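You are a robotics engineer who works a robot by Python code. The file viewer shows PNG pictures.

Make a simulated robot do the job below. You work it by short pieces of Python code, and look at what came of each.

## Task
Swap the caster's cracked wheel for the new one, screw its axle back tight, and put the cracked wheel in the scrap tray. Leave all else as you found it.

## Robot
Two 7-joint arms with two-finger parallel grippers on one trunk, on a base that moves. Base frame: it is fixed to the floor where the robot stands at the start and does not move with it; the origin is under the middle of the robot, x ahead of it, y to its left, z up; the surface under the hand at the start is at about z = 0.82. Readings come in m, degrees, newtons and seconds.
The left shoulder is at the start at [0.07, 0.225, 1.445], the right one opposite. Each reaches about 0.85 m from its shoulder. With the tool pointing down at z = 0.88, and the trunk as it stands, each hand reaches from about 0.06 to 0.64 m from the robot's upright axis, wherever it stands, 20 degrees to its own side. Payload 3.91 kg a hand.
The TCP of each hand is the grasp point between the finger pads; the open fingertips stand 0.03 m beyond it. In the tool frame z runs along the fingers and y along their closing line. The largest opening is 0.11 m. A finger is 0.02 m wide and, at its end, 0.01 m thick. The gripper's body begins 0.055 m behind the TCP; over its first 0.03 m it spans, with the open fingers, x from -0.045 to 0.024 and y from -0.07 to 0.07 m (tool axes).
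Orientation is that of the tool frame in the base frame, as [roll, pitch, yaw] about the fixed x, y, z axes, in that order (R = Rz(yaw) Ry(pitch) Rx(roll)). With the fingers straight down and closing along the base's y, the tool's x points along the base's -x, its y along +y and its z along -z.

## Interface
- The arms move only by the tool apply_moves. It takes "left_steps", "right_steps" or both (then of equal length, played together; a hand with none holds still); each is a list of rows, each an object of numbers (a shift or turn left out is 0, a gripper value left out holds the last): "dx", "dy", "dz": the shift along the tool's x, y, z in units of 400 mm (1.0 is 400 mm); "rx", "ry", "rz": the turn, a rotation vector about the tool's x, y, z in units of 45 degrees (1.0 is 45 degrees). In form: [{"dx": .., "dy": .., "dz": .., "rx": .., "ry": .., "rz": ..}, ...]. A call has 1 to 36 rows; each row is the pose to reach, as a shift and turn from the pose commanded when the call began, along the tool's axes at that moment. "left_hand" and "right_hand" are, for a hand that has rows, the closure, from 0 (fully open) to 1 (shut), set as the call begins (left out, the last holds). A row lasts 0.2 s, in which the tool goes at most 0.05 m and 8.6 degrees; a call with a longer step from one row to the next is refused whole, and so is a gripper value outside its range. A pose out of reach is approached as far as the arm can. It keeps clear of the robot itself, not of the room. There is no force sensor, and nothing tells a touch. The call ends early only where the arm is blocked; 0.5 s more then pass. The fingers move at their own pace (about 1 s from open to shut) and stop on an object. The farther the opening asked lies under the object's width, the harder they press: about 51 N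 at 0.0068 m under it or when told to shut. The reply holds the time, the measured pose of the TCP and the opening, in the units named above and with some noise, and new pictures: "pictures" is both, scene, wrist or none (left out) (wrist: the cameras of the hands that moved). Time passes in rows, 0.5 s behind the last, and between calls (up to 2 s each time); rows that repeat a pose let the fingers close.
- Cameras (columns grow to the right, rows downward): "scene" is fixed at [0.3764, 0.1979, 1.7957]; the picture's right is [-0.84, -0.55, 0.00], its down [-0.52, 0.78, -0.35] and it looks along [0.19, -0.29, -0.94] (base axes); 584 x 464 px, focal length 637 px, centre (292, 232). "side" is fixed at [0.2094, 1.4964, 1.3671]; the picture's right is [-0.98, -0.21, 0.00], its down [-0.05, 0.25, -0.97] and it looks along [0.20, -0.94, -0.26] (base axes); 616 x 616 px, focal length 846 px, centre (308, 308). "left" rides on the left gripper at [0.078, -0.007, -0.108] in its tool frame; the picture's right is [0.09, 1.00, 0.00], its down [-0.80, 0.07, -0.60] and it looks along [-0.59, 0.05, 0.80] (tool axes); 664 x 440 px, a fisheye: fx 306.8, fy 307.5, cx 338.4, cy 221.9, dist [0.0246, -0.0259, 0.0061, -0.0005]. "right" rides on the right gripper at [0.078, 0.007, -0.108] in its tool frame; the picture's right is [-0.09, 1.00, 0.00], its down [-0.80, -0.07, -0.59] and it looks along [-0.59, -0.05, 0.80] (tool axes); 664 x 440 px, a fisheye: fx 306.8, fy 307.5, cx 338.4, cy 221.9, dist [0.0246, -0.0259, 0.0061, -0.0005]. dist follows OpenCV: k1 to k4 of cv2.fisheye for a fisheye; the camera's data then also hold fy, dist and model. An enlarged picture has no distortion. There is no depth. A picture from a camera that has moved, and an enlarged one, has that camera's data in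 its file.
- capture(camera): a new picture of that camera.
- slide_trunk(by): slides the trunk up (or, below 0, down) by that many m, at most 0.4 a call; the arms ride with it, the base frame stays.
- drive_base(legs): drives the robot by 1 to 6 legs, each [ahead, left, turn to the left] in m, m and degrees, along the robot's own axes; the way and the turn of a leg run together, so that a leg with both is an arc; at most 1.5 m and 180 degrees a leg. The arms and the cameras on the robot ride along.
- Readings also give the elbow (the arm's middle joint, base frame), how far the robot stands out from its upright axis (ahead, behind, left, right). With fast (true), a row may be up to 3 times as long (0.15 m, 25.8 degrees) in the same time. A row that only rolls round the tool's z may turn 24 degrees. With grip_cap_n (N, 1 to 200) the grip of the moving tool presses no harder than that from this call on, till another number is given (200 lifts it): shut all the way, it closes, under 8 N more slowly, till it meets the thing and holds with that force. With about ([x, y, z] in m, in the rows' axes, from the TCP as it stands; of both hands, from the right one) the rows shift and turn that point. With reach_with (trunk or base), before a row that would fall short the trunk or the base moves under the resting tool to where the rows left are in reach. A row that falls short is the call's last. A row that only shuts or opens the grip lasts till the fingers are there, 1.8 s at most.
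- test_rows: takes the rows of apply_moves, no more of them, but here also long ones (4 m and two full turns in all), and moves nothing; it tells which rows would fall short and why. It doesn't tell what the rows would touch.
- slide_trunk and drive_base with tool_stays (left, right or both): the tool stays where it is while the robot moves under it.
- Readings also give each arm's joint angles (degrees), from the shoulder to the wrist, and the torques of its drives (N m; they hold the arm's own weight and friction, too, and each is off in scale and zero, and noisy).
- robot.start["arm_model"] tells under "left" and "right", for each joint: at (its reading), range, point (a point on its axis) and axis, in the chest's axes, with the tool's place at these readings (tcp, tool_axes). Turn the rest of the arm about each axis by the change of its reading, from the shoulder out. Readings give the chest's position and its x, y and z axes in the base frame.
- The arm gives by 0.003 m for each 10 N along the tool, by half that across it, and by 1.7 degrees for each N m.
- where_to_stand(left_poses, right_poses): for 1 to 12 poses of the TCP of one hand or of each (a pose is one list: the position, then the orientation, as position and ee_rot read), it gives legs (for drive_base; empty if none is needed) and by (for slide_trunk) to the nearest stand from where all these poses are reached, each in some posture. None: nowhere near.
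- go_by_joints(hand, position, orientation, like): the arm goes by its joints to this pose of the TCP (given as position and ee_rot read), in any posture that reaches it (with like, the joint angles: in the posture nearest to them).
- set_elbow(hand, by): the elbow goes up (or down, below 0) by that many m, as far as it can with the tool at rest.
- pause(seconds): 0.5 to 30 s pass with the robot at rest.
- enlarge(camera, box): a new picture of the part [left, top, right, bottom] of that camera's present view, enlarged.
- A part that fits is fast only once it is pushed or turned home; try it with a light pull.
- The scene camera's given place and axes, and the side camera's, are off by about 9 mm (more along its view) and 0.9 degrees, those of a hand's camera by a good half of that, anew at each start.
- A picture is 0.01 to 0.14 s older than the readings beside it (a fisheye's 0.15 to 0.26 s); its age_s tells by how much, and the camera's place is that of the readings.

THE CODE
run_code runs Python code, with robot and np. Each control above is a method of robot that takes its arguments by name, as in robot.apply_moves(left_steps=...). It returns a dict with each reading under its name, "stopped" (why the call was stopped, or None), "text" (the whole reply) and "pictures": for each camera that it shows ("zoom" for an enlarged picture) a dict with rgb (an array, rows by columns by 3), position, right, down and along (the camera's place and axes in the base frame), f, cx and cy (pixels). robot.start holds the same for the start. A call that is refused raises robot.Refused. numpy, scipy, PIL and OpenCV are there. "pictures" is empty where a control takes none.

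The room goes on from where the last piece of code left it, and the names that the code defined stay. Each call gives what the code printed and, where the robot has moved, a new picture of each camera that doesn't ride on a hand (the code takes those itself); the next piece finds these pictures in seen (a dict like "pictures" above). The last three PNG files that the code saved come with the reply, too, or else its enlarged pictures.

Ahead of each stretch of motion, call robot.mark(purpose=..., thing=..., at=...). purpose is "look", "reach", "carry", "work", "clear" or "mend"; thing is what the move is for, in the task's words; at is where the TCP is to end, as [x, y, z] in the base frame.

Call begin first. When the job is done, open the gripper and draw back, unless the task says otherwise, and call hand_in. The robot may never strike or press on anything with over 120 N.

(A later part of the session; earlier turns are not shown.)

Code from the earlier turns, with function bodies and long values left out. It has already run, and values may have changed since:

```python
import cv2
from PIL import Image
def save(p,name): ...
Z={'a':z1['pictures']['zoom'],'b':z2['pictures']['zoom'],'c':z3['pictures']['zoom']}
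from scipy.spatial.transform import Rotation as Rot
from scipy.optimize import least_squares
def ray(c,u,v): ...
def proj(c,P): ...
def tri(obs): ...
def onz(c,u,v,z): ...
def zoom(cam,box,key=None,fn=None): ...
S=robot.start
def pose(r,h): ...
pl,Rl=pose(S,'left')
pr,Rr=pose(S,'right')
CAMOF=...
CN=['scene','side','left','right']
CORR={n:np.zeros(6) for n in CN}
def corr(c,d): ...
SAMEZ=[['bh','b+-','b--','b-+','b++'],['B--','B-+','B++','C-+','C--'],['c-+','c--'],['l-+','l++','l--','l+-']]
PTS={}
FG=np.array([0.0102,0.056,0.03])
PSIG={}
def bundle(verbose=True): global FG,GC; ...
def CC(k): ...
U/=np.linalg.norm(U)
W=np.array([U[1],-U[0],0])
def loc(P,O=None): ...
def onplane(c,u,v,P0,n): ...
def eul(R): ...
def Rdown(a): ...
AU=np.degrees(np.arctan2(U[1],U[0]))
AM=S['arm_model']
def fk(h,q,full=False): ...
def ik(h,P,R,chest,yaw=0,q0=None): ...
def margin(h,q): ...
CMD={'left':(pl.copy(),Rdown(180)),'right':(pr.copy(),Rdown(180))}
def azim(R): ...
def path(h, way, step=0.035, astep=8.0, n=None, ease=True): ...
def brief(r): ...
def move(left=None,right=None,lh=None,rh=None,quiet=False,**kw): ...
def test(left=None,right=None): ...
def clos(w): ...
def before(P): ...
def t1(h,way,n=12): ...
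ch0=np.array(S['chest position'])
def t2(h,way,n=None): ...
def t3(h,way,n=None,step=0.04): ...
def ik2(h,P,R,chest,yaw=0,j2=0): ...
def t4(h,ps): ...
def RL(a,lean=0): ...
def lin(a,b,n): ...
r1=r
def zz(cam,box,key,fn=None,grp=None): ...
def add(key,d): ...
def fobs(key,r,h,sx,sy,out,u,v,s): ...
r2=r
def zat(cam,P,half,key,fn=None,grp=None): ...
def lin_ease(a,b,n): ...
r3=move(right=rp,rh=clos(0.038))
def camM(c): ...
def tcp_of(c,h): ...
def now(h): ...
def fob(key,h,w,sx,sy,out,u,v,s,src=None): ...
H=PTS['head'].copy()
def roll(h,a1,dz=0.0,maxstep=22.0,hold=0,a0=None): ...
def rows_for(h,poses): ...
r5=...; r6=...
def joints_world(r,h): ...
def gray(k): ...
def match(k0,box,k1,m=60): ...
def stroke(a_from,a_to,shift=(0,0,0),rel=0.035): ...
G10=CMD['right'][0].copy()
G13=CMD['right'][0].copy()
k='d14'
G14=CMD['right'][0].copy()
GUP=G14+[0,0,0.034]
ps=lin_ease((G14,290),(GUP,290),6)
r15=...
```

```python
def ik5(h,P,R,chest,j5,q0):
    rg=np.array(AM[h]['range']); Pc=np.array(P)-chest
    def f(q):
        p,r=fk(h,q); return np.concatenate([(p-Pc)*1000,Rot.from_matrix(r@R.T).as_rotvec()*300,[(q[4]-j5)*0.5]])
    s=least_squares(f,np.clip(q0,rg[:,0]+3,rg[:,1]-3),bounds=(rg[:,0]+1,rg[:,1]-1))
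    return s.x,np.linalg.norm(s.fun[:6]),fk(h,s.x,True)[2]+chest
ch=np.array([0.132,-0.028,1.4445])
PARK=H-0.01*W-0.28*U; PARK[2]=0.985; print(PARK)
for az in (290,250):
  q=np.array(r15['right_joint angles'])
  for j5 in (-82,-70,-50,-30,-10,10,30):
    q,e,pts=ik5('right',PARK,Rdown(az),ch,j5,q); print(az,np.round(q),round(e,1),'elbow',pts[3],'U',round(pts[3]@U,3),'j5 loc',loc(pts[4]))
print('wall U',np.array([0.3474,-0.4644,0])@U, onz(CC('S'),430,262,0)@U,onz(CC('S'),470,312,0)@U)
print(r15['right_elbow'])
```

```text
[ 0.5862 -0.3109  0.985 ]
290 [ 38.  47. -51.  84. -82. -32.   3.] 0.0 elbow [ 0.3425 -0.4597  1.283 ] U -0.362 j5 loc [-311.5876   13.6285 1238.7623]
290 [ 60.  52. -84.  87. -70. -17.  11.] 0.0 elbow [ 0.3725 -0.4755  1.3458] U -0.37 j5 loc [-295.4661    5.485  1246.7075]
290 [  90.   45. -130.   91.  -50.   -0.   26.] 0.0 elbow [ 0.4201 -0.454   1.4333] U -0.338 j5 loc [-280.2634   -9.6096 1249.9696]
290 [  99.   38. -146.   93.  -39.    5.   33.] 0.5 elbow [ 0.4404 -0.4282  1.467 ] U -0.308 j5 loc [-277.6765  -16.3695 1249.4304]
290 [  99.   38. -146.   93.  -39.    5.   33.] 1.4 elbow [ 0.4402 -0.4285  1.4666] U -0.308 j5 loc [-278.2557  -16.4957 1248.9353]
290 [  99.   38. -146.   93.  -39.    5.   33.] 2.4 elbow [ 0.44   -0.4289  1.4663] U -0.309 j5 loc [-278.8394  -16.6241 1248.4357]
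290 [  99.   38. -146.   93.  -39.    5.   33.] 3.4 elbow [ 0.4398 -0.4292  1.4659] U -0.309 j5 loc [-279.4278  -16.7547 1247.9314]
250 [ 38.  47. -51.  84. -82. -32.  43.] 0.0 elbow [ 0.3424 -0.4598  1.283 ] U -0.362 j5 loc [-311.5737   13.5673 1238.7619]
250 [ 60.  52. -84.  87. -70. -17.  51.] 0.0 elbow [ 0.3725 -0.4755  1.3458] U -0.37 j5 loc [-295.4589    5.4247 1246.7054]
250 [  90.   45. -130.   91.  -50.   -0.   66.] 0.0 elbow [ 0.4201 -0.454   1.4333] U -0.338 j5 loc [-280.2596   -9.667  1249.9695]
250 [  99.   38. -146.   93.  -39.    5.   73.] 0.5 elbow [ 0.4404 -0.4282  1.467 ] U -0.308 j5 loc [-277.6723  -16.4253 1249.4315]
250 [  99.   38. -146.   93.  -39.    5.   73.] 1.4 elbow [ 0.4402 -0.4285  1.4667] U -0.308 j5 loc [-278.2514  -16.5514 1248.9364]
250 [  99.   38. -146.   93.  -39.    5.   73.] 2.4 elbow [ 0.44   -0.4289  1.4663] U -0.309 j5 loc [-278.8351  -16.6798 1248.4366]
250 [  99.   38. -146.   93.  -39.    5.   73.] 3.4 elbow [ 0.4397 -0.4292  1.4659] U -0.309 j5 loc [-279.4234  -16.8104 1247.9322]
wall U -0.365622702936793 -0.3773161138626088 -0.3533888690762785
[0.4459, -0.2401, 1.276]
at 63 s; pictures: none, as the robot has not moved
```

```python
def sim(h,q,poses,chest,sub=4,wts=None):
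    q=np.array(q,float); out=[]; Wi=np.eye(7) if wts is None else np.diag(1/np.array(wts))
    Pp,Rp=fk(h,q)
    for P,R in poses:
        Pc=np.array(P)-chest
        rv=Rot.from_matrix(R@Rp.T).as_rotvec()
        for s in np.arange(1,sub+1)/sub:
            Pt=Pp+(Pc-Pp)*s; Rt=Rot.from_rotvec(rv*s).as_matrix()@Rp
            for _ in range(4):
                p,r,pts,axs=fk(h,q,True)
                J=np.vstack([np.cross(axs,p-pts).T,axs.T]); e=np.concatenate([Pt-p,Rot.from_matrix(Rt@r.T).as_rotvec()])
                q=q+np.degrees(Wi@J.T@np.linalg.solve(J@Wi@J.T+1e-6*np.eye(6),e))
        Pp,Rp=Pc,R; out.append(q.copy())
    return np.array(out)
P5=np.array(r5['right_position'])
print(np.round(sim('right',r5['right_joint angles'],lin((P5,50),(P5,290),14),ch)[-1]),r6['right_joint angles'])
print(np.round(sim('right',r2['right_joint angles'],lin((r2['right_position'],180),(r3['right_position'],50),14),ch)[-1]),r3['right_joint angles'])
print(np.round(sim('right',S['right_joint angles'],lin((pr,180),([0.493,-0.31,0.962],185),4)+lin(([0.493,-0.31,0.962],185),(r1['right_position'],180),8),ch0)[-1]),r1['right_joint angles'])
print(np.round(sim('left',S['left_joint angles'],lin((pl,180),([0.365,0.13,0.955],188),4)+lin(([0.365,0.13,0.955],188),(r1['left_position'],115),8),ch0)[-1]),r1['left_joint angles'])
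P15=np.array(r15['right_position'])
for az in (290,230,170,120):
    Q=sim('right',r15['right_joint angles'],lin((P15,290),(PARK,az),16),ch)
    print(az,np.round(Q[-1]),'min elbow U',min((fk('right',q,True)[2][3]+ch)@U for q in Q).round(3),'j6/j7',np.round(Q[::2,5]),np.round(Q[::2,6]))
```

```text
[ 55.  -3. -67.  32. -68. -37.  -0.] [53.3, -2.7, -60.7, 32.6, -68.0, -42.5, -3.5]
[ 34. -29.  -2.  42.  68. -66.  82.] [24.6, -9.3, -21.3, 61.2, -10.8, -87.3, 163.9]
[ 14.  -5. -24.  77.  34. -92. -10.] [14.0, -4.6, -23.7, 77.7, 32.1, -92.9, -7.9]
[-10.  -7.  24. 103. -49. -93. -40.] [-10.7, -6.8, 23.4, 104.4, -47.6, -92.6, -41.7]
290 [ 35.  45. -46.  83. -84. -35.   1.] min elbow U -0.358 j6/j7 [-45. -45. -44. -43. -42. -40. -38. -36.] [ 7.  9. 10. 10.  9.  8.  6.  3.]
230 [ 29.  41. -35.  81. -89. -42.  59.] min elbow U -0.345 j6/j7 [-45. -47. -47. -47. -47. -46. -44. -43.] [10. 19. 27. 35. 41. 47. 52. 57.]
170 [ 25.  35. -24.  80. -94. -49. 116.] min elbow U -0.328 j6/j7 [-46. -49. -51. -52. -52. -51. -51. -50.] [ 13.  29.  45.  59.  73.  86.  99. 110.]
120 [ 23.  31. -17.  79. -98. -55. 165.] min elbow U -0.311 j6/j7 [-47. -51. -53. -55. -56. -57. -56. -56.] [ 16.  38.  59.  80. 100. 119. 138. 156.]
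at 63 s; pictures: none, as the robot has not moved
```

```python
q=np.array(r15['right_joint angles'])
for j5 in (-70,-60,-50,-40,-30,-20):
    q,e,pts=ik5('right',P15,Rdown(290),ch,j5,np.array([30,-8,-22,55,j5,-85,-60.]))
    Q=sim('right',q,lin((P15,290),(PARK,280),12),ch)
    print(np.round(q),round(e,1),'elbow',pts[3],'-> park',np.round(Q[-1]),'elbow U',((fk('right',Q[-1],True)[2][3]+ch)@U).round(3))
robot.mark(purpose='carry',thing="the caster's axle",at=PARK.tolist())
r16=robot.set_elbow(hand='right',by=-0.075); print(r16['text'])
```

```text
[ 41.  -5. -27.  46. -70. -75. -17.] 0.0 elbow [ 0.4073 -0.2181  1.2319] -> park [  21.   18.    1.   74. -111.  -72.    4.] elbow U -0.257
[ 35.  -7. -20.  51. -60. -83. -30.] 0.0 elbow [ 0.3852 -0.2091  1.2138] -> park [  17.   -9.   36.   82.  -85. -107.  -48.] elbow U -0.135
[ 32.  -8. -18.  55. -50. -86. -41.] 0.0 elbow [ 0.3701 -0.2039  1.2033] -> park [  12.   -7.   29.   87.  -70. -103.  -58.] elbow U -0.151
[ 29.  -9. -17.  58. -40. -88. -51.] 0.0 elbow [ 0.3587 -0.2003  1.1963] -> park [   9.   -5.   25.   90.  -56. -100.  -68.] elbow U -0.161
[ 27.  -9. -18.  61. -30. -89. -60.] 0.0 elbow [ 0.35   -0.1976  1.1914] -> park [  7.  -4.  21.  92. -43. -99. -78.] elbow U -0.169
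[ 26. -10. -19.  62. -20. -90. -69.] 0.0 elbow [ 0.3436 -0.1951  1.1883] -> park [  5.  -3.  18.  94. -31. -98. -87.] elbow U -0.176
t: 64.2
left_position: [0.4912, 0.2586, 0.9485]
left_ee_rot: [-179.9, 0.0, 115.2]
left_grip_width: 0.0749
left_joint angles: [-10.6, -6.8, 23.4, 104.3, -47.6, -92.6, -41.6]
left_joint torques: [6.61, 1.33, -0.94, 6.85, 0.06, 0.07, -0.05]
left_elbow: [0.1589, 0.1671, 1.1478]
right_position: [0.6646, -0.0415, 0.9771]
right_ee_rot: [180.0, 0.0, -69.8]
right_grip_width: 0.0228
right_joint angles: [33.5, -7.1, -19.0, 53.4, -57.7, -84.6, -32.7]
right_joint torques: [20.05, -3.9, 0.81, 8.14, 0.07, -0.04, -0.07]
right_elbow: [0.3763, -0.2123, 1.2084]
trunk travel left (down, up): [-0.94, 0.0]
robot x, y, heading: [0.1252, -0.0304, 0.2]
stands out: [0.599, 0.265, 0.38, 0.285]
chest position: [0.1311, -0.0263, 1.4451]
chest axes: [[1.0, 0.0017, -0.003], [-0.0017, 1.0, -0.0009], [0.003, 0.0009, 1.0]]
at 64 s; pictures: scene, side
```

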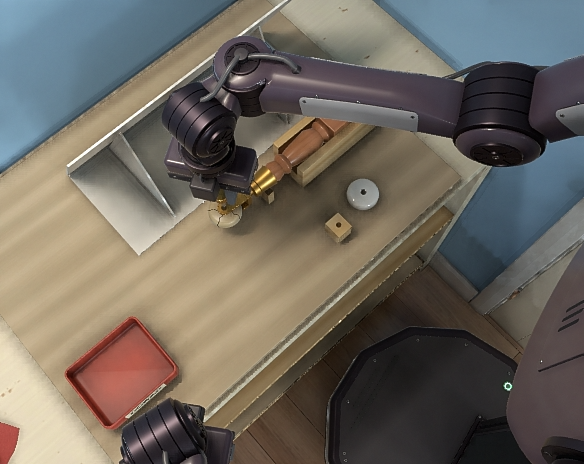

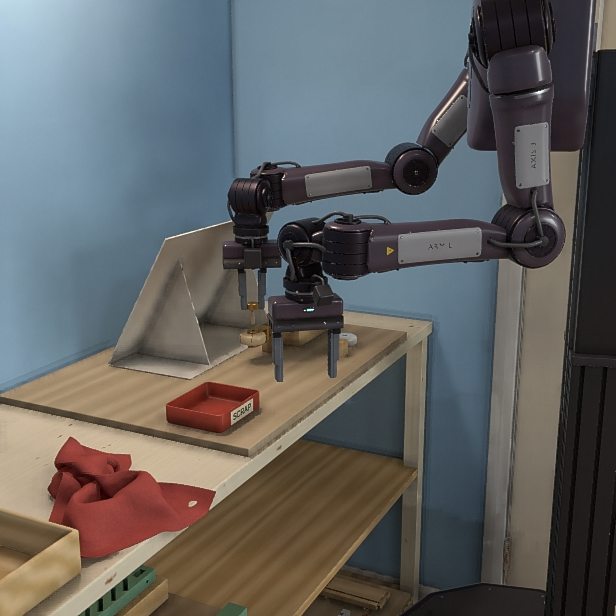

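```python
print('j5,j6 now',[loc(P) for P in joints_world(r16,'right')[4:6]])
def clear(h,q0,poses):
    Q=sim(h,q0,poses,ch); dmin=9; um=9
    for q in Q:
        pts=fk(h,q,True)[2]+ch; um=min(um,pts[3]@U)
        for P in list(pts[4:7])+[pts[3]+(pts[4]-pts[3])*s for s in (0.6,0.8)]:
            L=loc(P)/1000
            if L[0]<0.19: dmin=min(dmin,np.hypot(L[1]-0.091,L[2]-1.103))
    print('  ',h,'end q',np.round(Q[-1]),'min dist joint-centre to panel edge',round(dmin,3),'elbow U',round(um,3),'j5 range',Q[:,4].min().round(),Q[:,4].max().round())
    return Q
LEAN=20.0
RW=RL(AU,LEAN)
WC=np.array([H[0],H[1],0.8845])
def tcp_for(Wc,R,gx=0.0,d=0.011): return np.array(Wc)-R@np.array([gx,0,0.03-d])
GW=tcp_for(WC,RW); PRE=GW+0.03*U+[0,0,0.025]; print(GW,PRE)
for du,dw,az in ((-0.27,-0.02,270),(-0.27,-0.02,250),(-0.25,-0.01,290)):
    PK=H+dw*W+du*U; PK[2]=0.982
    rp=lin_ease((CMD['right'][0],290),(PK,az),12); print(PK,az); t4('right',rp); clear('right',r16['right_joint angles'],rp)
lp=lin_ease((CMD['left'][0],115.1,0),(PRE,AU,LEAN),12)
t4('left',lp+lin((PRE,AU,LEAN),(GW,AU,LEAN),2)); Q=clear('left',r16['left_joint angles'],lp+lin((PRE,AU,LEAN),(GW,AU,LEAN),2))
```

```text
j5,j6 now [array([ -73.8901,   -1.3498, 1174.7994]), array([   0.6977,   -3.3063, 1167.5042])]
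[ 0.6658 -0.0355  0.9024] [ 0.6731 -0.0064  0.9274]
[ 0.5789 -0.2988  0.982 ] 270
   right every row is in reach
   right end q [  12.   -9.   30.   87.  -77. -104.  -42.] min dist joint-centre to panel edge 0.09 elbow U -0.143 j5 range -77.0 -59.0
[ 0.5789 -0.2988  0.982 ] 250
   right every row is in reach
   right end q [  10.   -7.   27.   89.  -67. -102.  -29.] min dist joint-centre to panel edge 0.09 elbow U -0.151 j5 range -68.0 -59.0
[ 0.5935 -0.2819  0.982 ] 290
   right every row is in reach
   right end q [  16.   -9.   30.   81.  -85. -106.  -52.] min dist joint-centre to panel edge 0.09 elbow U -0.142 j5 range -85.0 -59.0
   left 14 the arm would meet the other arm; short by 0.013 m and 0.0 degrees [13, 14] [([0.669, -0.021, 0.915], 76), ([0.666, -0.036, 0.902], 76)]
   left end q [ 33. -11.  -3.  36. -35. -68. -62.] min dist joint-centre to panel edge 0.091 elbow U 0.207 j5 range -48.0 -35.0
at 64 s; pictures: scene, side
```

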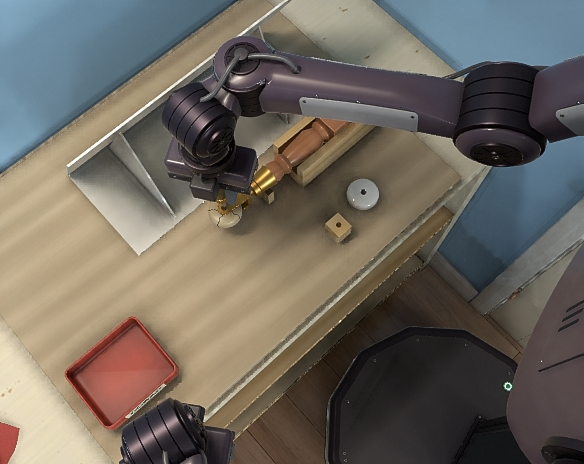

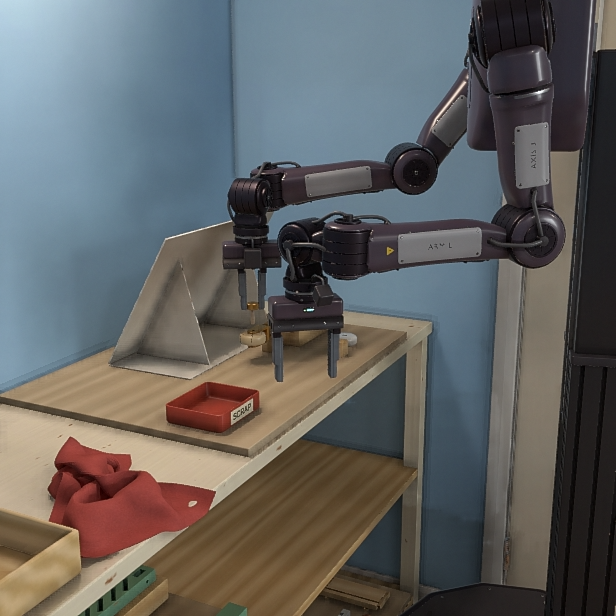

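```python
PK=H-0.02*W-0.27*U; PK[2]=0.99
rp=lin_ease((CMD['right'][0],290),(PK,270),12)
z0=CMD['right'][0][2]
rp=[(np.array([P[0],P[1],z0+(PK[2]-z0)*min(1,(i+1)/3)]),R) for i,(P,R) in enumerate(rp)]
lp=lin_ease((CMD['left'][0],115.1,0),(PRE,AU,LEAN),13)
rp=rp+[rp[-1]]
r=robot.test_rows(left_steps=rows_for('left',lp),right_steps=rows_for('right',rp)); print(r['text'])
if 'short' not in r['text']:
    robot.mark(purpose='reach',thing="the cracked wheel",at=PRE.tolist())
    r17=move(left=lp,right=rp)
    now('left')
    zat('left',WC+[0,0,0.005],85,'l17','a.png','l17')
    zat('side',H,40,'d17','b.png')
    for n in ['k-','k+','K-']: print(n,proj(CC('l17'),PTS[n]))
    print('hole',proj(CC('l17'),[H[0],H[1],0.9023]))
```

```text
every row is in reach
left err mm [-3.0883 -0.2527  1.6458] deg [0.3363 0.1108 0.4517]
right err mm [-0.0232  0.007   2.2   ] deg [0.0997 0.1003 0.4001]
left [ 0.67   -0.0067  0.929 ] [-179.8, 19.7, 76.4] w 0.0749 q [30.9, -9.6, 0.9, 44.7, -45.3, -74.7, -55.5] tq [15.73, -4.27, -0.66, 6.5, -0.37, 0.17, -0.1]
right [ 0.5789 -0.2988  0.9922] [179.9, 0.1, -89.6] w 0.0228 q [9.5, -9.7, 28.2, 92.2, -65.6, -104.2, -52.3] tq [12.29, 1.41, -2.96, 8.47, -0.12, -0.01, -0.12]
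t 68.0 stopped None chest [0.1324, -0.0297, 1.4448] base [0.1252, -0.0304, 0.2]
left now [ 0.6699 -0.0065  0.9275] err mm [-3.1887 -0.0702  0.1792] deg [0.3285 0.1793 0.3162] age 0.222
k- [232.3816 516.1166]
k+ [372.7439 524.7618]
K- [241.5538 389.4503]
hole [324.7255 408.2397]
at 68 s; pictures: scene, side, a.png, b.png
```

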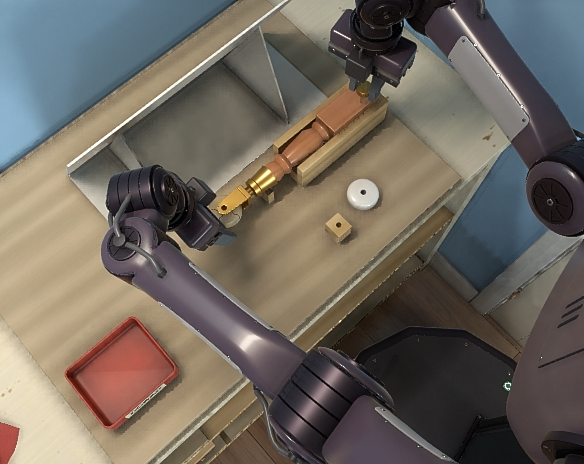

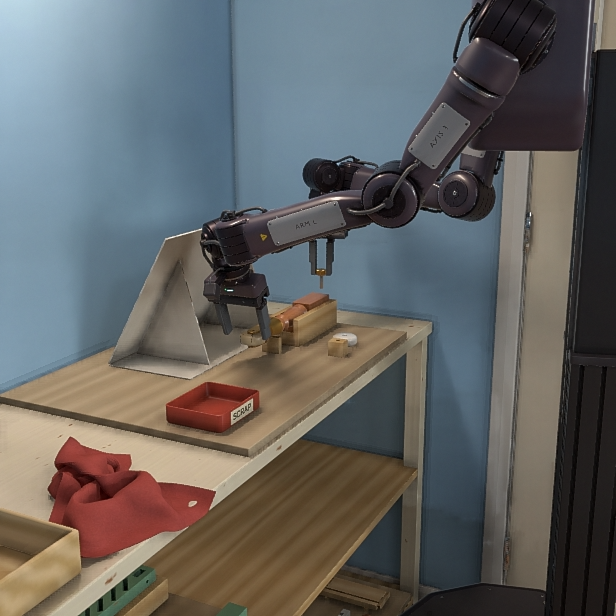

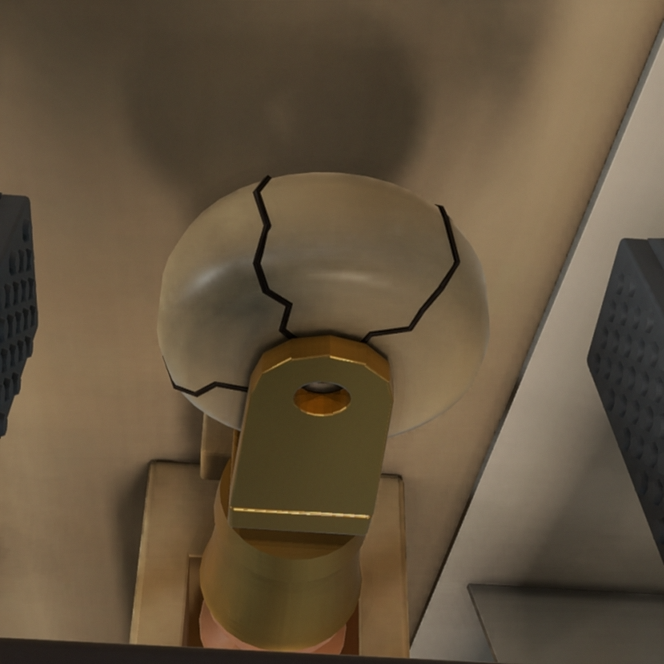

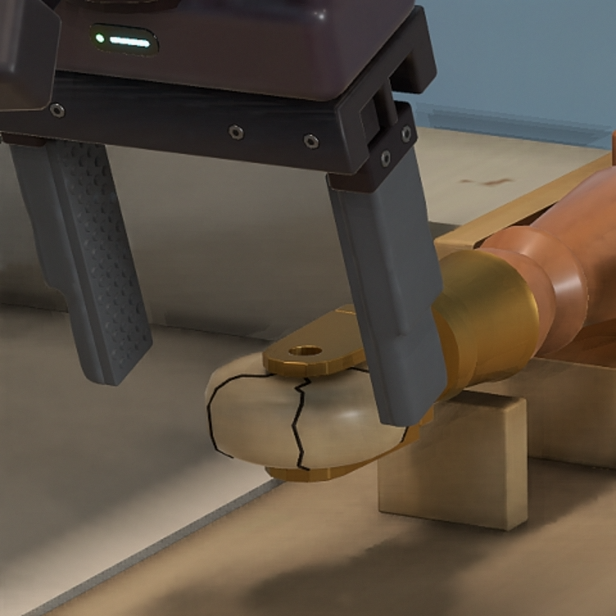

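```python
zat('scene',H-[0,0,0.015],30,'s17','a.png')
zz('left',[235,140,455,260],'l17f','b.png','l17')
```

```text
at 68 s; pictures: a.png, b.png
```

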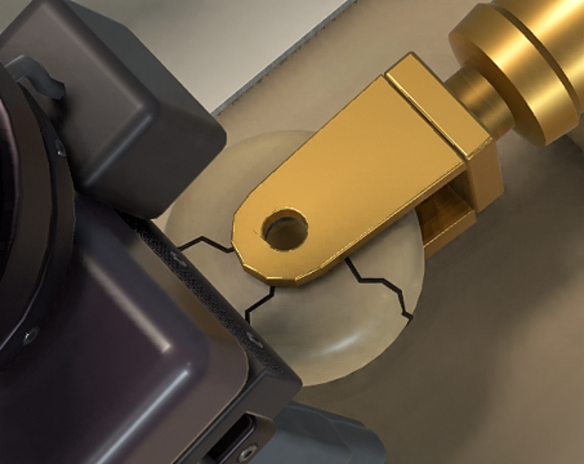

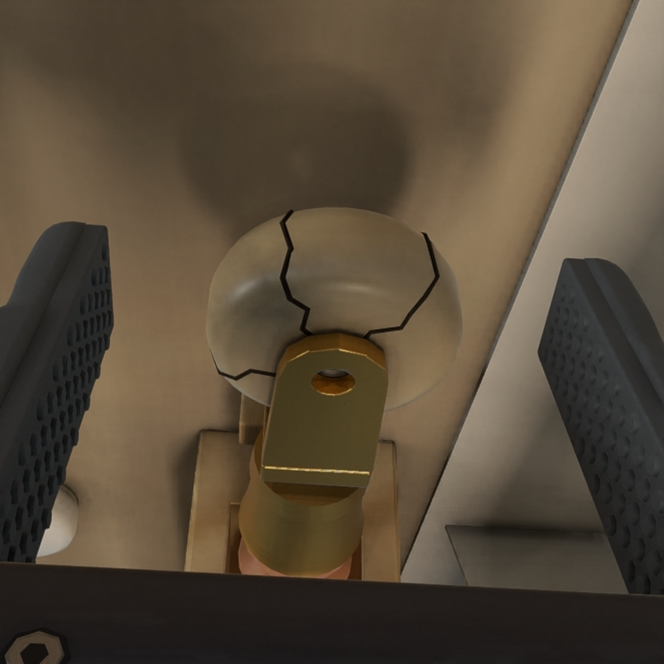

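```python
add('s17',{'hole':(285,229),'k2-':(466,161),'k2+':(383,76)}); add('l17',{'hole':(322,399),'k2-':(230,508),'k2+':(370,515),'C-+':(149,462)})
add('d17',{'hole':(305,351)}); add('r15a',{'hole':(333,326),'k2-':(568,128),'k2+':(389,18)}); add('d15',{'hole':(305,419),'k2-':(448,384)})
SAMEZ.append(['hole','k2-','k2+','k-','k+'])
for a in [('l17f','left',.0749,1,-1,0,106,226,2.5),('l17f','left',.0749,-1,-1,0,114,327,2.5),('l17f','left',.0749,1,1,0,565,259,2.5),('l17f','left',.0749,-1,1,0,538,353,2.5),
 ('d17','left',.0749,1,1,0,117,385,3,'l17'),('d17','left',.0749,-1,1,0,151,344,3,'l17'),('d17','left',.0749,1,-1,0,381,422,3,'l17')]: fob(*a)
import inspect
bundle(False)
for n in ['hole','k2-','k2+','k-','k+','head','wh','bh','B--']: print(n,PTS[n])
print({n:(CORR[n][:3]*1000,np.degrees(CORR[n][3:])) for n in CN},FG,{g:(v[:3]*1000).round(2) for g,v in GC.items()})
def wheel_pts(C,rad=0.026,th=0.019,rr=0.007,Rw=np.eye(3)):
    a=np.radians(np.arange(0,360,3)); b=np.radians(np.arange(0,91,10)); prof=[(rad-rr+rr*np.cos(x),s*(th/2-rr+rr*np.sin(x))) for x in b for s in (1,-1)]
    return np.array([[r*np.cos(t),r*np.sin(t),z] for r,z in prof for t in a])@Rw.T+C
def overlay(k,sets,fn,cam=None,scale=1):
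    im=np.ascontiguousarray(np.asarray(Z[k]['rgb']).astype(np.uint8)); c=cam or CG(k)
    if scale!=1: im=cv2.resize(im,None,fx=scale,fy=scale,interpolation=cv2.INTER_CUBIC)
    for P,col in sets:
        uv=(proj(c,np.atleast_2d(P))*scale).astype(np.float32)
        if len(uv)>3: cv2.polylines(im,[(cv2.convexHull(uv)*16).astype(np.int32)],True,col,1,cv2.LINE_AA,4)
        else:
            for x in uv: cv2.drawMarker(im,(int(round(x[0])),int(round(x[1]))),col,cv2.MARKER_CROSS,12,1)
    Image.fromarray(im).save(fn)
def CG(k): return corr(Z[k],CORR[CAMOF[k]]+(GC.get(PSIG.get(k),0)))
def circ(C,r,R=np.eye(3)):
    a=np.radians(np.arange(0,360,5)); return np.stack([r*np.cos(a),r*np.sin(a),0*a],1)@R.T+C
HO=PTS['hole'].copy(); WC=np.array([HO[0],HO[1],0.8865])
for k,fn in (('l17','a.png'),('d15','b.png')): overlay(k,[(wheel_pts(WC),(0,255,0)),(circ(HO,0.0045),(255,0,0))],fn)
overlay('r1a',[(wheel_pts(PTS['wh']-[0,0,0.0095]),(0,255,0)),(circ(PTS['wh'],0.0045),(255,0,0))],'c.png')
```

```text
hole [ 0.6643 -0.0416  0.9011]
k2- [ 0.643  -0.0732  0.9011]
k2+ [ 0.6675 -0.079   0.9009]
k- [ 0.6428 -0.0739  0.9011]
k+ [ 0.6672 -0.0797  0.9011]
head [ 0.6641 -0.0419  0.9127]
wh [ 0.5079 -0.1999  0.8548]
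bh [ 0.5093 -0.1263  0.8658]
B-- [ 0.4905 -0.1357  0.8357]
{'scene': (array([ 5.2468,  2.3195, -5.4665]), array([-0.6915, -0.6322, -0.1873])), 'side': (array([-5.242 , -0.2207,  3.9508]), array([ 0.2126, -0.2711,  0.0133])), 'left': (array([-3.5637, -1.4702,  7.0427]), array([-0.2971, -0.241 ,  0.404 ])), 'right': (array([0.5743, 6.4937, 6.8203]), array([ 0.0232,  0.0938, -0.1888]))} [0.0097 0.0559 0.0304] {'l0': array([-0.15,  0.05, -0.13]), 'l17': array([0.16, 0.32, 0.04]), 'r0': array([0.03, 0.03, 0.08]), 'r1': array([ 0.01, -0.07,  0.15]), 'r10': array([-0.,  0.,  0.]), 'r13': array([-0., -0., -0.]), 'r14': array([-0.,  0., -0.]), 'r15': array([-0.07,  0.22,  0.05]), 'r2': array([-0.34, -0.6 , -0.1 ]), 'r3': array([-0.29, -0.16,  0.02]), 'r4': array([0., 0., 0.]), 'r6': array([0., 0., 0.]), 'r7': array([0., 0., 0.]), 'r8': array([0., 0., 0.]), 'r9': array([0., 0., 0.])}
at 68 s; pictures: a.png, b.png, c.png
```

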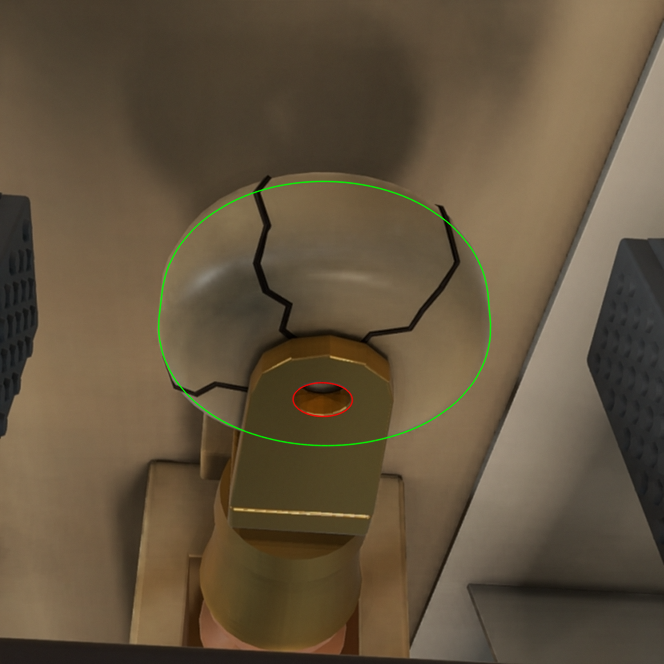

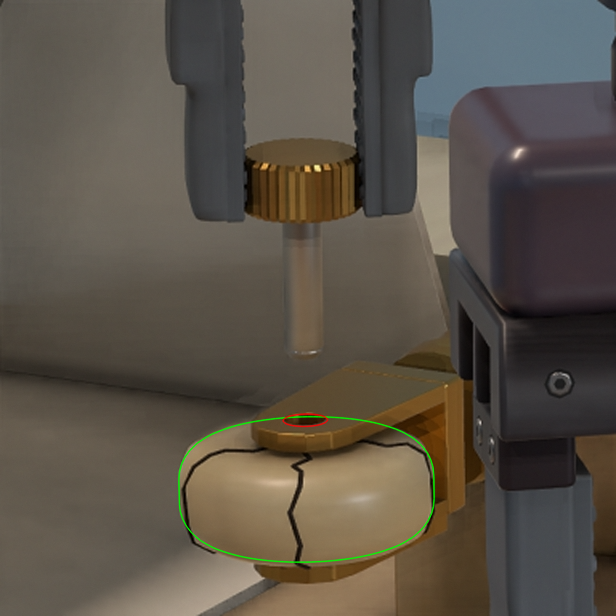

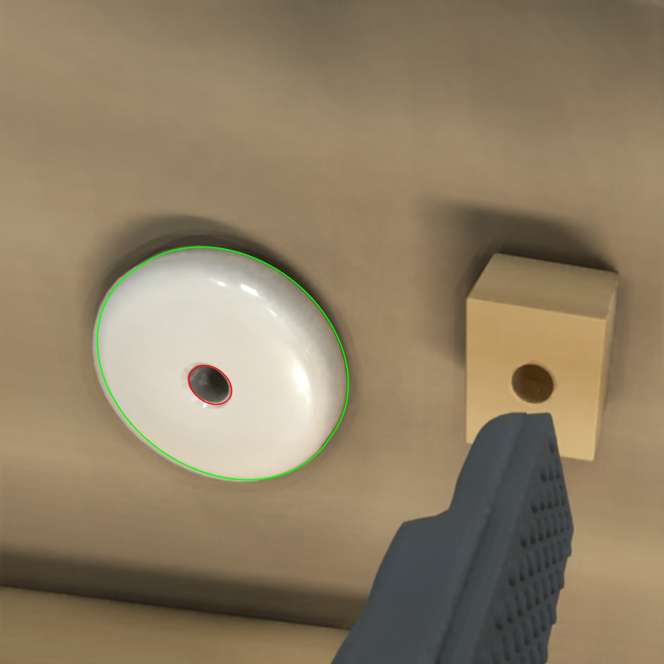

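```python
WC=np.array([HO[0],HO[1],0.8846])
OFFL=np.array([0.0030,0.0001,-0.0008])
GW=tcp_for(WC,RW,0,0.010)+OFFL
lp=lin_ease((CMD['left'][0],AU,LEAN),(GW,AU,LEAN),4)
if t4('left',lp):
    robot.mark(purpose='reach',thing="the cracked wheel",at=GW.tolist())
    r18=move(left=lp,lh=clos(0.068))
    p,R=now('left')
    zat('left',WC+[0,0,0.005],105,'l18','a.png','l18')
    zat('side',WC,32,'d18','b.png')
    c=CC('l18'); print('wheel in tool',R.T@(WC-p)*1000,'hole pred',proj(c,HO),'k',proj(c,PTS['k2-']),proj(c,PTS['k2+']))
```

```text
left every row is in reach
left err mm [-2.5259 -0.6807  0.3061] deg [ 0.3369  0.109  -0.1483]
left [ 0.6664 -0.0355  0.9029] [-179.8, 19.7, 75.8] w 0.068 q [33.7, -10.5, -4.7, 35.8, -38.2, -67.6, -58.6] tq [15.68, -3.77, -0.12, 6.93, -0.52, 0.1, -0.02]
right [ 0.5789 -0.2993  0.9921] [179.9, 0.2, -89.6] w 0.0228 q [9.5, -9.8, 28.3, 92.3, -65.6, -104.2, -52.3] tq [12.81, 0.64, -3.14, 8.11, -0.01, -0.11, -0.11]
t 69.2 stopped None chest [0.1325, -0.0301, 1.4448] base [0.1252, -0.0304, 0.2]
left now [ 0.6659 -0.0349  0.9032] err mm [-3.0412 -0.0323  0.6049] deg [ 0.2999  0.204  -0.2548] age 0.227
wheel in tool [-0.2022  0.1753 19.8344] hole pred [326.6443 400.6076] k [238.5807 500.895 ] [374.8573 507.2917]
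at 69 s; pictures: scene, side, a.png, b.png
```

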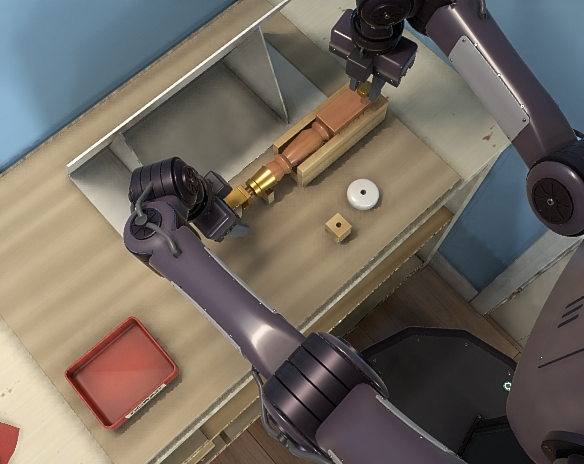

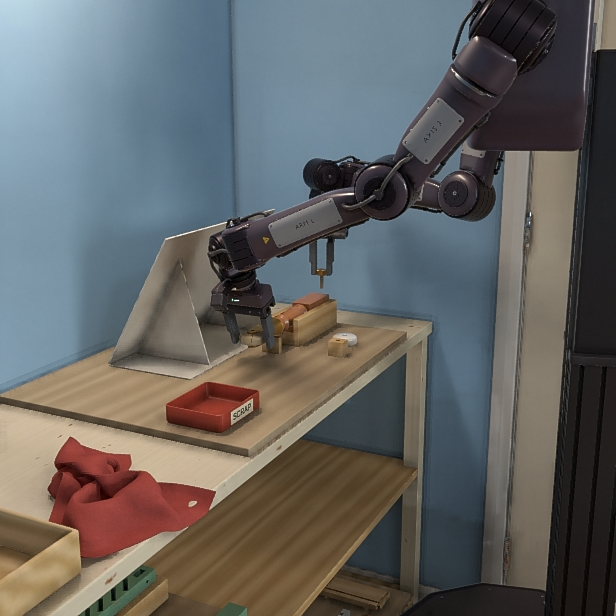

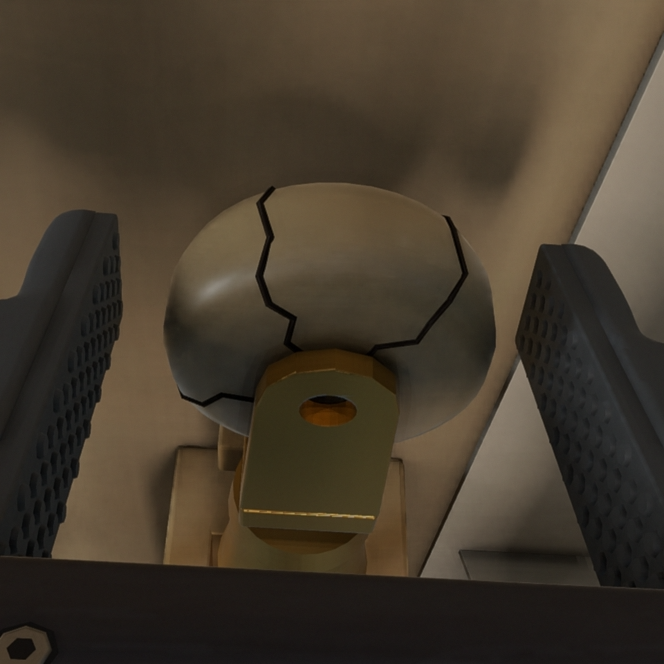

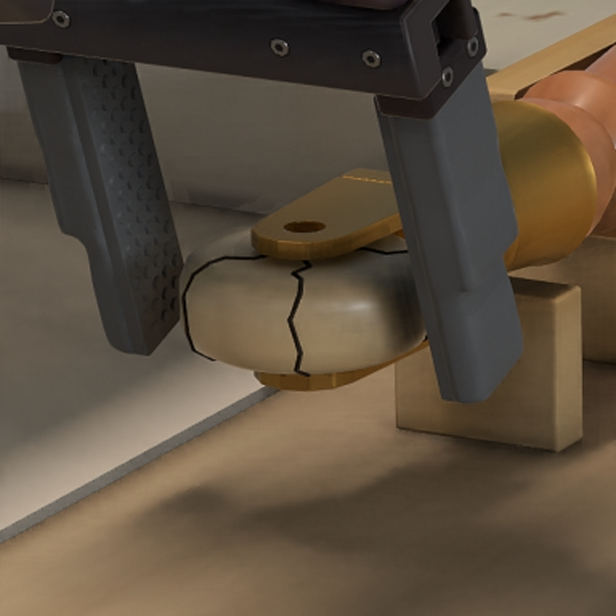

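```python
robot.mark(purpose='reach',thing="the cracked wheel",at=GW.tolist())
r19=move(left=[CMD['left']],lh=1.0,grip_cap_n=22)
zat('left',WC+[0,0,0.005],105,'l19','a.png','l19')
zat('side',WC,32,'d19')
zz('scene',[55,310,195,440],'s_tray','b.png'); zz('side',[160,355,270,455],'d_tray','c.png')
print(match('d18',(260,215,340,262),'d19',20),match('d18',(270,270,330,370),'d19',20))
```

```text
left err mm [-2.9259 -1.1807  0.4061] deg [ 0.2629  0.2246 -0.1825]
left [ 0.666 -0.036  0.903] [-179.7, 19.8, 75.8] w 0.0515 q [33.7, -10.6, -4.6, 35.8, -38.3, -67.7, -58.6] tq [16.22, -4.74, -0.39, 6.93, -0.44, 0.14, -0.04]
right [ 0.5789 -0.2991  0.9921] [179.9, 0.2, -89.6] w 0.0228 q [9.5, -9.8, 28.3, 92.3, -65.6, -104.2, -52.3] tq [12.74, 1.0, -3.15, 8.29, -0.02, -0.13, -0.11]
t 71.2 stopped None chest [0.1325, -0.0299, 1.4448] base [0.1252, -0.0304, 0.2]
[-0.0282 -0.1434  0.9802] [ 1.5528 -2.5803  0.9743]
at 71 s; pictures: scene, side, a.png, b.png, c.png
```

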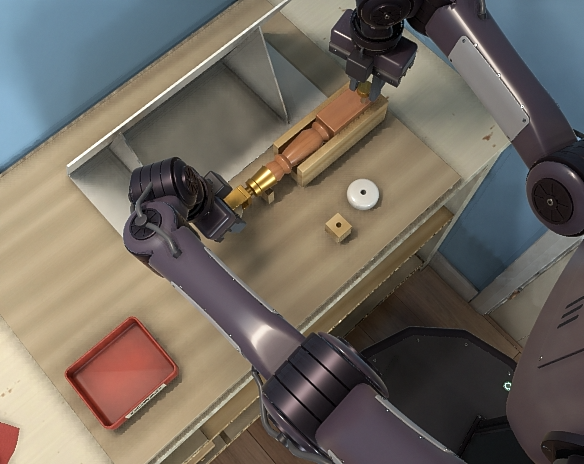

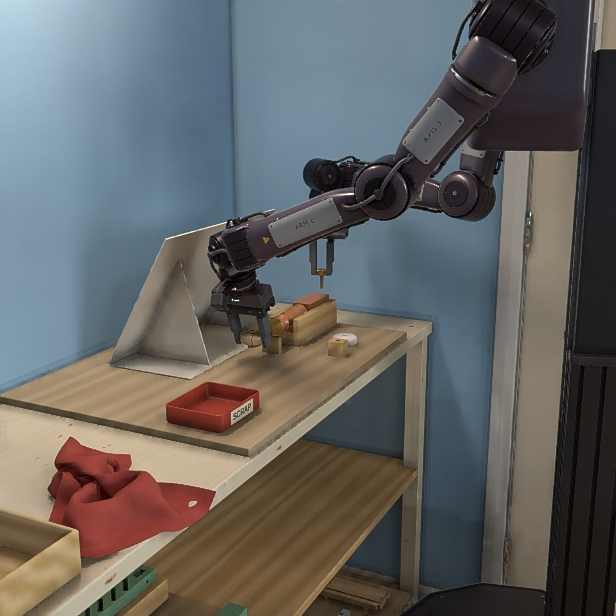

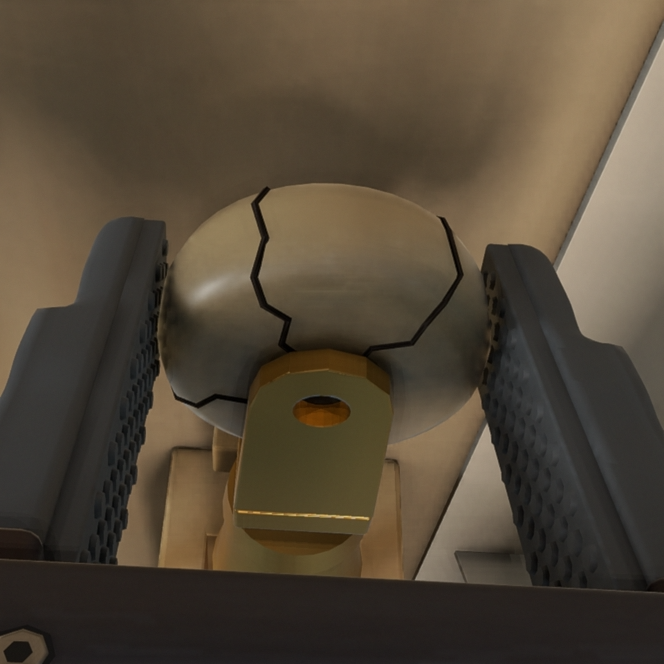

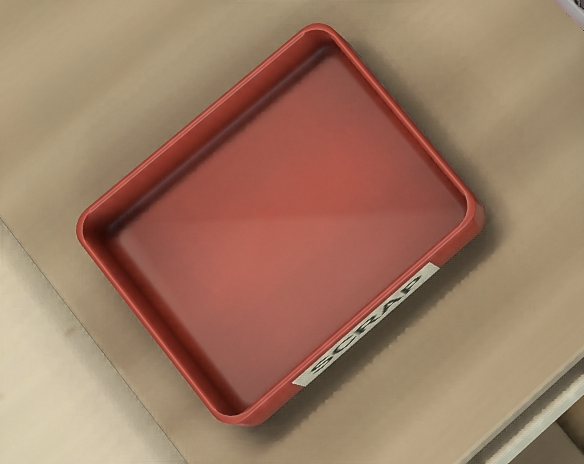

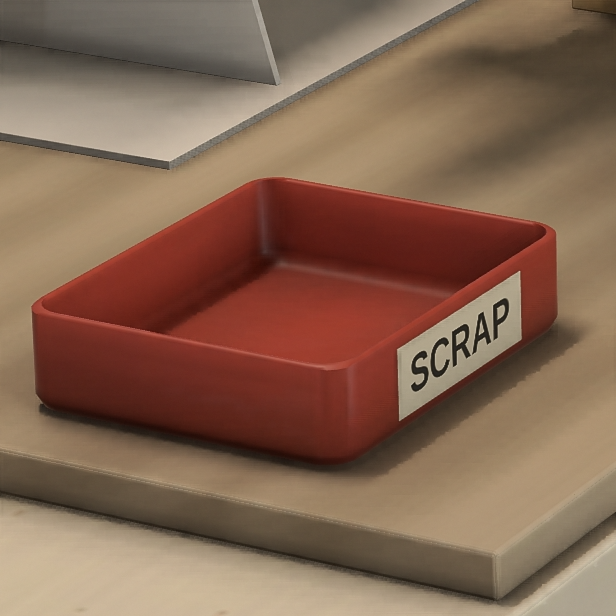

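```python
cs,cd=CC('s_tray'),CC('d_tray')
TC=[tri([(cs,*a),(cd,*b)]) for a,b in [((318,29),(268,181)),((468,203),(548,230)),((230,416),(340,364)),((83,232),(40,305))]]
for t in TC: print(t)
T0=np.mean([t[0] for t in TC],0); print(T0,[loc(t[0],T0) for t in TC])
print('floor corner',onplane(cd,275,262,TC[0][0],-np.array(cd['along'])*[1,1,0]))
OUT=GW+0.045*U+[0,0,0.0010]
TW=np.array([T0[0],T0[1],0.8357+0.003+0.0105]); GT=tcp_for(TW,RW,0,0.0115)+OFFL; print(GT)
def spline(keys,n,ease=0.18):
    from scipy.interpolate import PchipInterpolator
    K=np.array([list(k[0])+[k[1],k[2] if len(k)>2 else 0] for k in keys],float)
    seg=np.maximum(np.linalg.norm(np.diff(K[:,:3],axis=0),axis=1)/0.035,np.abs(np.diff(K[:,3:],axis=0)).max(1)/7)**0.7
    s=np.concatenate([[0],np.cumsum(seg)]); t=np.arange(1,n+1)/n; t=t-ease*np.sin(2*np.pi*t)/(2*np.pi)
    X=PchipInterpolator(s,K)(t*s[-1]); return [(x[:3],RL(x[3],x[4])) for x in X]
def maxstep(h,ps):
    ps=[CMD[h]]+ps
    return max(np.linalg.norm(b[0]-a[0]) for a,b in zip(ps,ps[1:])),max(np.degrees(Rot.from_matrix(a[1].T@b[1]).magnitude()) for a,b in zip(ps,ps[1:]))
pull=[(GW+U*s+[0,0,0.001],RW) for s in (0.003,0.010,0.020,0.032,0.046)]
carry=spline([(pull[-1][0],AU,LEAN),(GT-0.06*U+[0,0,0.045],AU,LEAN),(GT+[0,0,0.03],AU,LEAN)],9,0.0)
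lp=pull+carry; print(maxstep('left',lp)); t4('left',lp+lin((GT+[0,0,0.03],AU,LEAN),(GT,AU,LEAN),3)); clear('left',r19['left_joint angles'],lp)
print(np.array([P for P,R in lp]))
```

```text
(array([0.686 , 0.1686, 0.8657]), array([0.0001, 0.0001]))
(array([0.5899, 0.1908, 0.8652]), array([0.0007, 0.0007]))
(array([0.6174, 0.3089, 0.866 ]), array([0.0008, 0.0008]))
(array([0.7138, 0.2869, 0.8669]), array([0.0008, 0.0008]))
[0.6518 0.2388 0.866 ] [array([-59.7594,  50.3652, 865.7344]), array([-61.6499, -48.3028, 865.2008]), array([ 59.6095, -50.4522, 865.9943]), array([ 61.7998,  48.3899, 866.9198])]
floor corner [0.6846 0.1682 0.8389]
[0.6563 0.245  0.8658]
(np.float64(0.03624783733069991), np.float64(0.0))
   left every row is in reach
   left end q [ 33.  11.  19.  34. -58. -73. -70.] min dist joint-centre to panel edge 0.091 elbow U 0.232 j5 range -66.0 -38.0
[[ 0.6697 -0.0319  0.9036]
 [ 0.6714 -0.0251  0.9036]
 [ 0.6738 -0.0154  0.9036]
 [ 0.6767 -0.0038  0.9036]
 [ 0.6801  0.0098  0.9036]
 [ 0.6676  0.0437  0.9066]
 [ 0.6578  0.0755  0.9086]
 [ 0.6505  0.1055  0.9098]
 [ 0.6456  0.1335  0.9105]
 [ 0.6427  0.1597  0.9107]
 [ 0.6417  0.1841  0.9108]
 [ 0.6433  0.2065  0.9088]
 [ 0.6485  0.2267  0.903 ]
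 [ 0.6563  0.245   0.8958]]
at 71 s; pictures: scene, side
```

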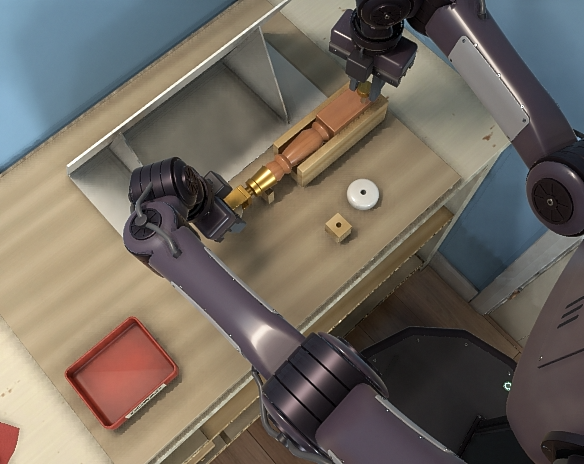

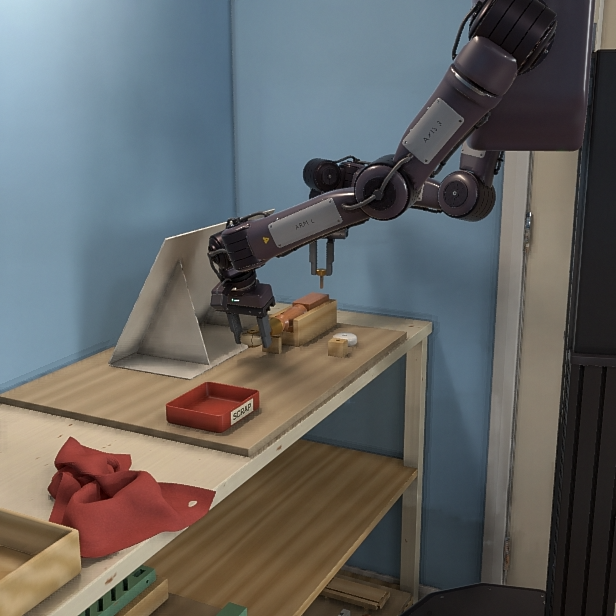

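```python
TW=np.array([T0[0],T0[1],0.854]); GT=tcp_for(TW,RW,0,0.010)+OFFL-0.004*U
carry=spline([(pull[-1][0],AU,LEAN),(GT-0.10*U+0.003*W+[0,0,0.045],AU,LEAN),(GT-0.008*U+[0,0,0.034],AU,LEAN)],8,0.0)
down=[(GT+[0,0,z]-U*u,RW) for z,u in ((0.022,0.002),(0.011,0),(0.004,0),(0,0))]
lp=pull+carry+down; print(maxstep('left',lp)); print(np.array([P for P,R in lp]))
if t4('left',lp):
    robot.mark(purpose='carry',thing="the cracked wheel",at=GT.tolist())
    r20=move(left=lp)
    zat('left',TW,120,'l20','a.png','l20')
    zat('side',PTS['hole']-[0,0,0.015],26,'d20','b.png')
    zat('scene',PTS['hole']-[0,0,0.015],30,'s20','c.png')
```

```text
(np.float64(0.03542512181799204), np.float64(0.0))
[[ 0.6697 -0.0319  0.9036]
 [ 0.6714 -0.0251  0.9036]
 [ 0.6738 -0.0154  0.9036]
 [ 0.6767 -0.0038  0.9036]
 [ 0.6801  0.0098  0.9036]
 [ 0.6628  0.0402  0.9092]
 [ 0.6493  0.0699  0.9131]
 [ 0.6399  0.0989  0.9156]
 [ 0.6348  0.1273  0.9168]
 [ 0.6342  0.155   0.9168]
 [ 0.637   0.182   0.9149]
 [ 0.6432  0.2083  0.9112]
 [ 0.6535  0.2339  0.906 ]
 [ 0.655   0.2397  0.894 ]
 [ 0.6554  0.2417  0.883 ]
 [ 0.6554  0.2417  0.876 ]
 [ 0.6554  0.2417  0.872 ]]
   left every row is in reach
left err mm [-1.4484 -0.4564  1.4061] deg [ 0.2169  0.0422 -0.1144]
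left [0.654  0.2412 0.8734] [-179.9, 19.8, 75.8] w 0.0514 q [32.6, 11.3, 15.9, 31.6, -53.9, -68.7, -73.5] tq [16.19, 3.67, 0.2, 6.51, -0.44, 0.04, -0.06]
right [ 0.5786 -0.2974  0.9928] [179.9, 0.1, -89.6] w 0.0228 q [9.6, -9.8, 28.3, 92.3, -65.6, -104.3, -52.4] tq [12.62, 1.35, -3.27, 8.13, -0.01, -0.11, -0.1]
t 75.7 stopped None chest [0.1309, -0.0267, 1.444] base [0.1252, -0.0304, 0.2]
at 76 s; pictures: scene, side, a.png, b.png, c.png
```

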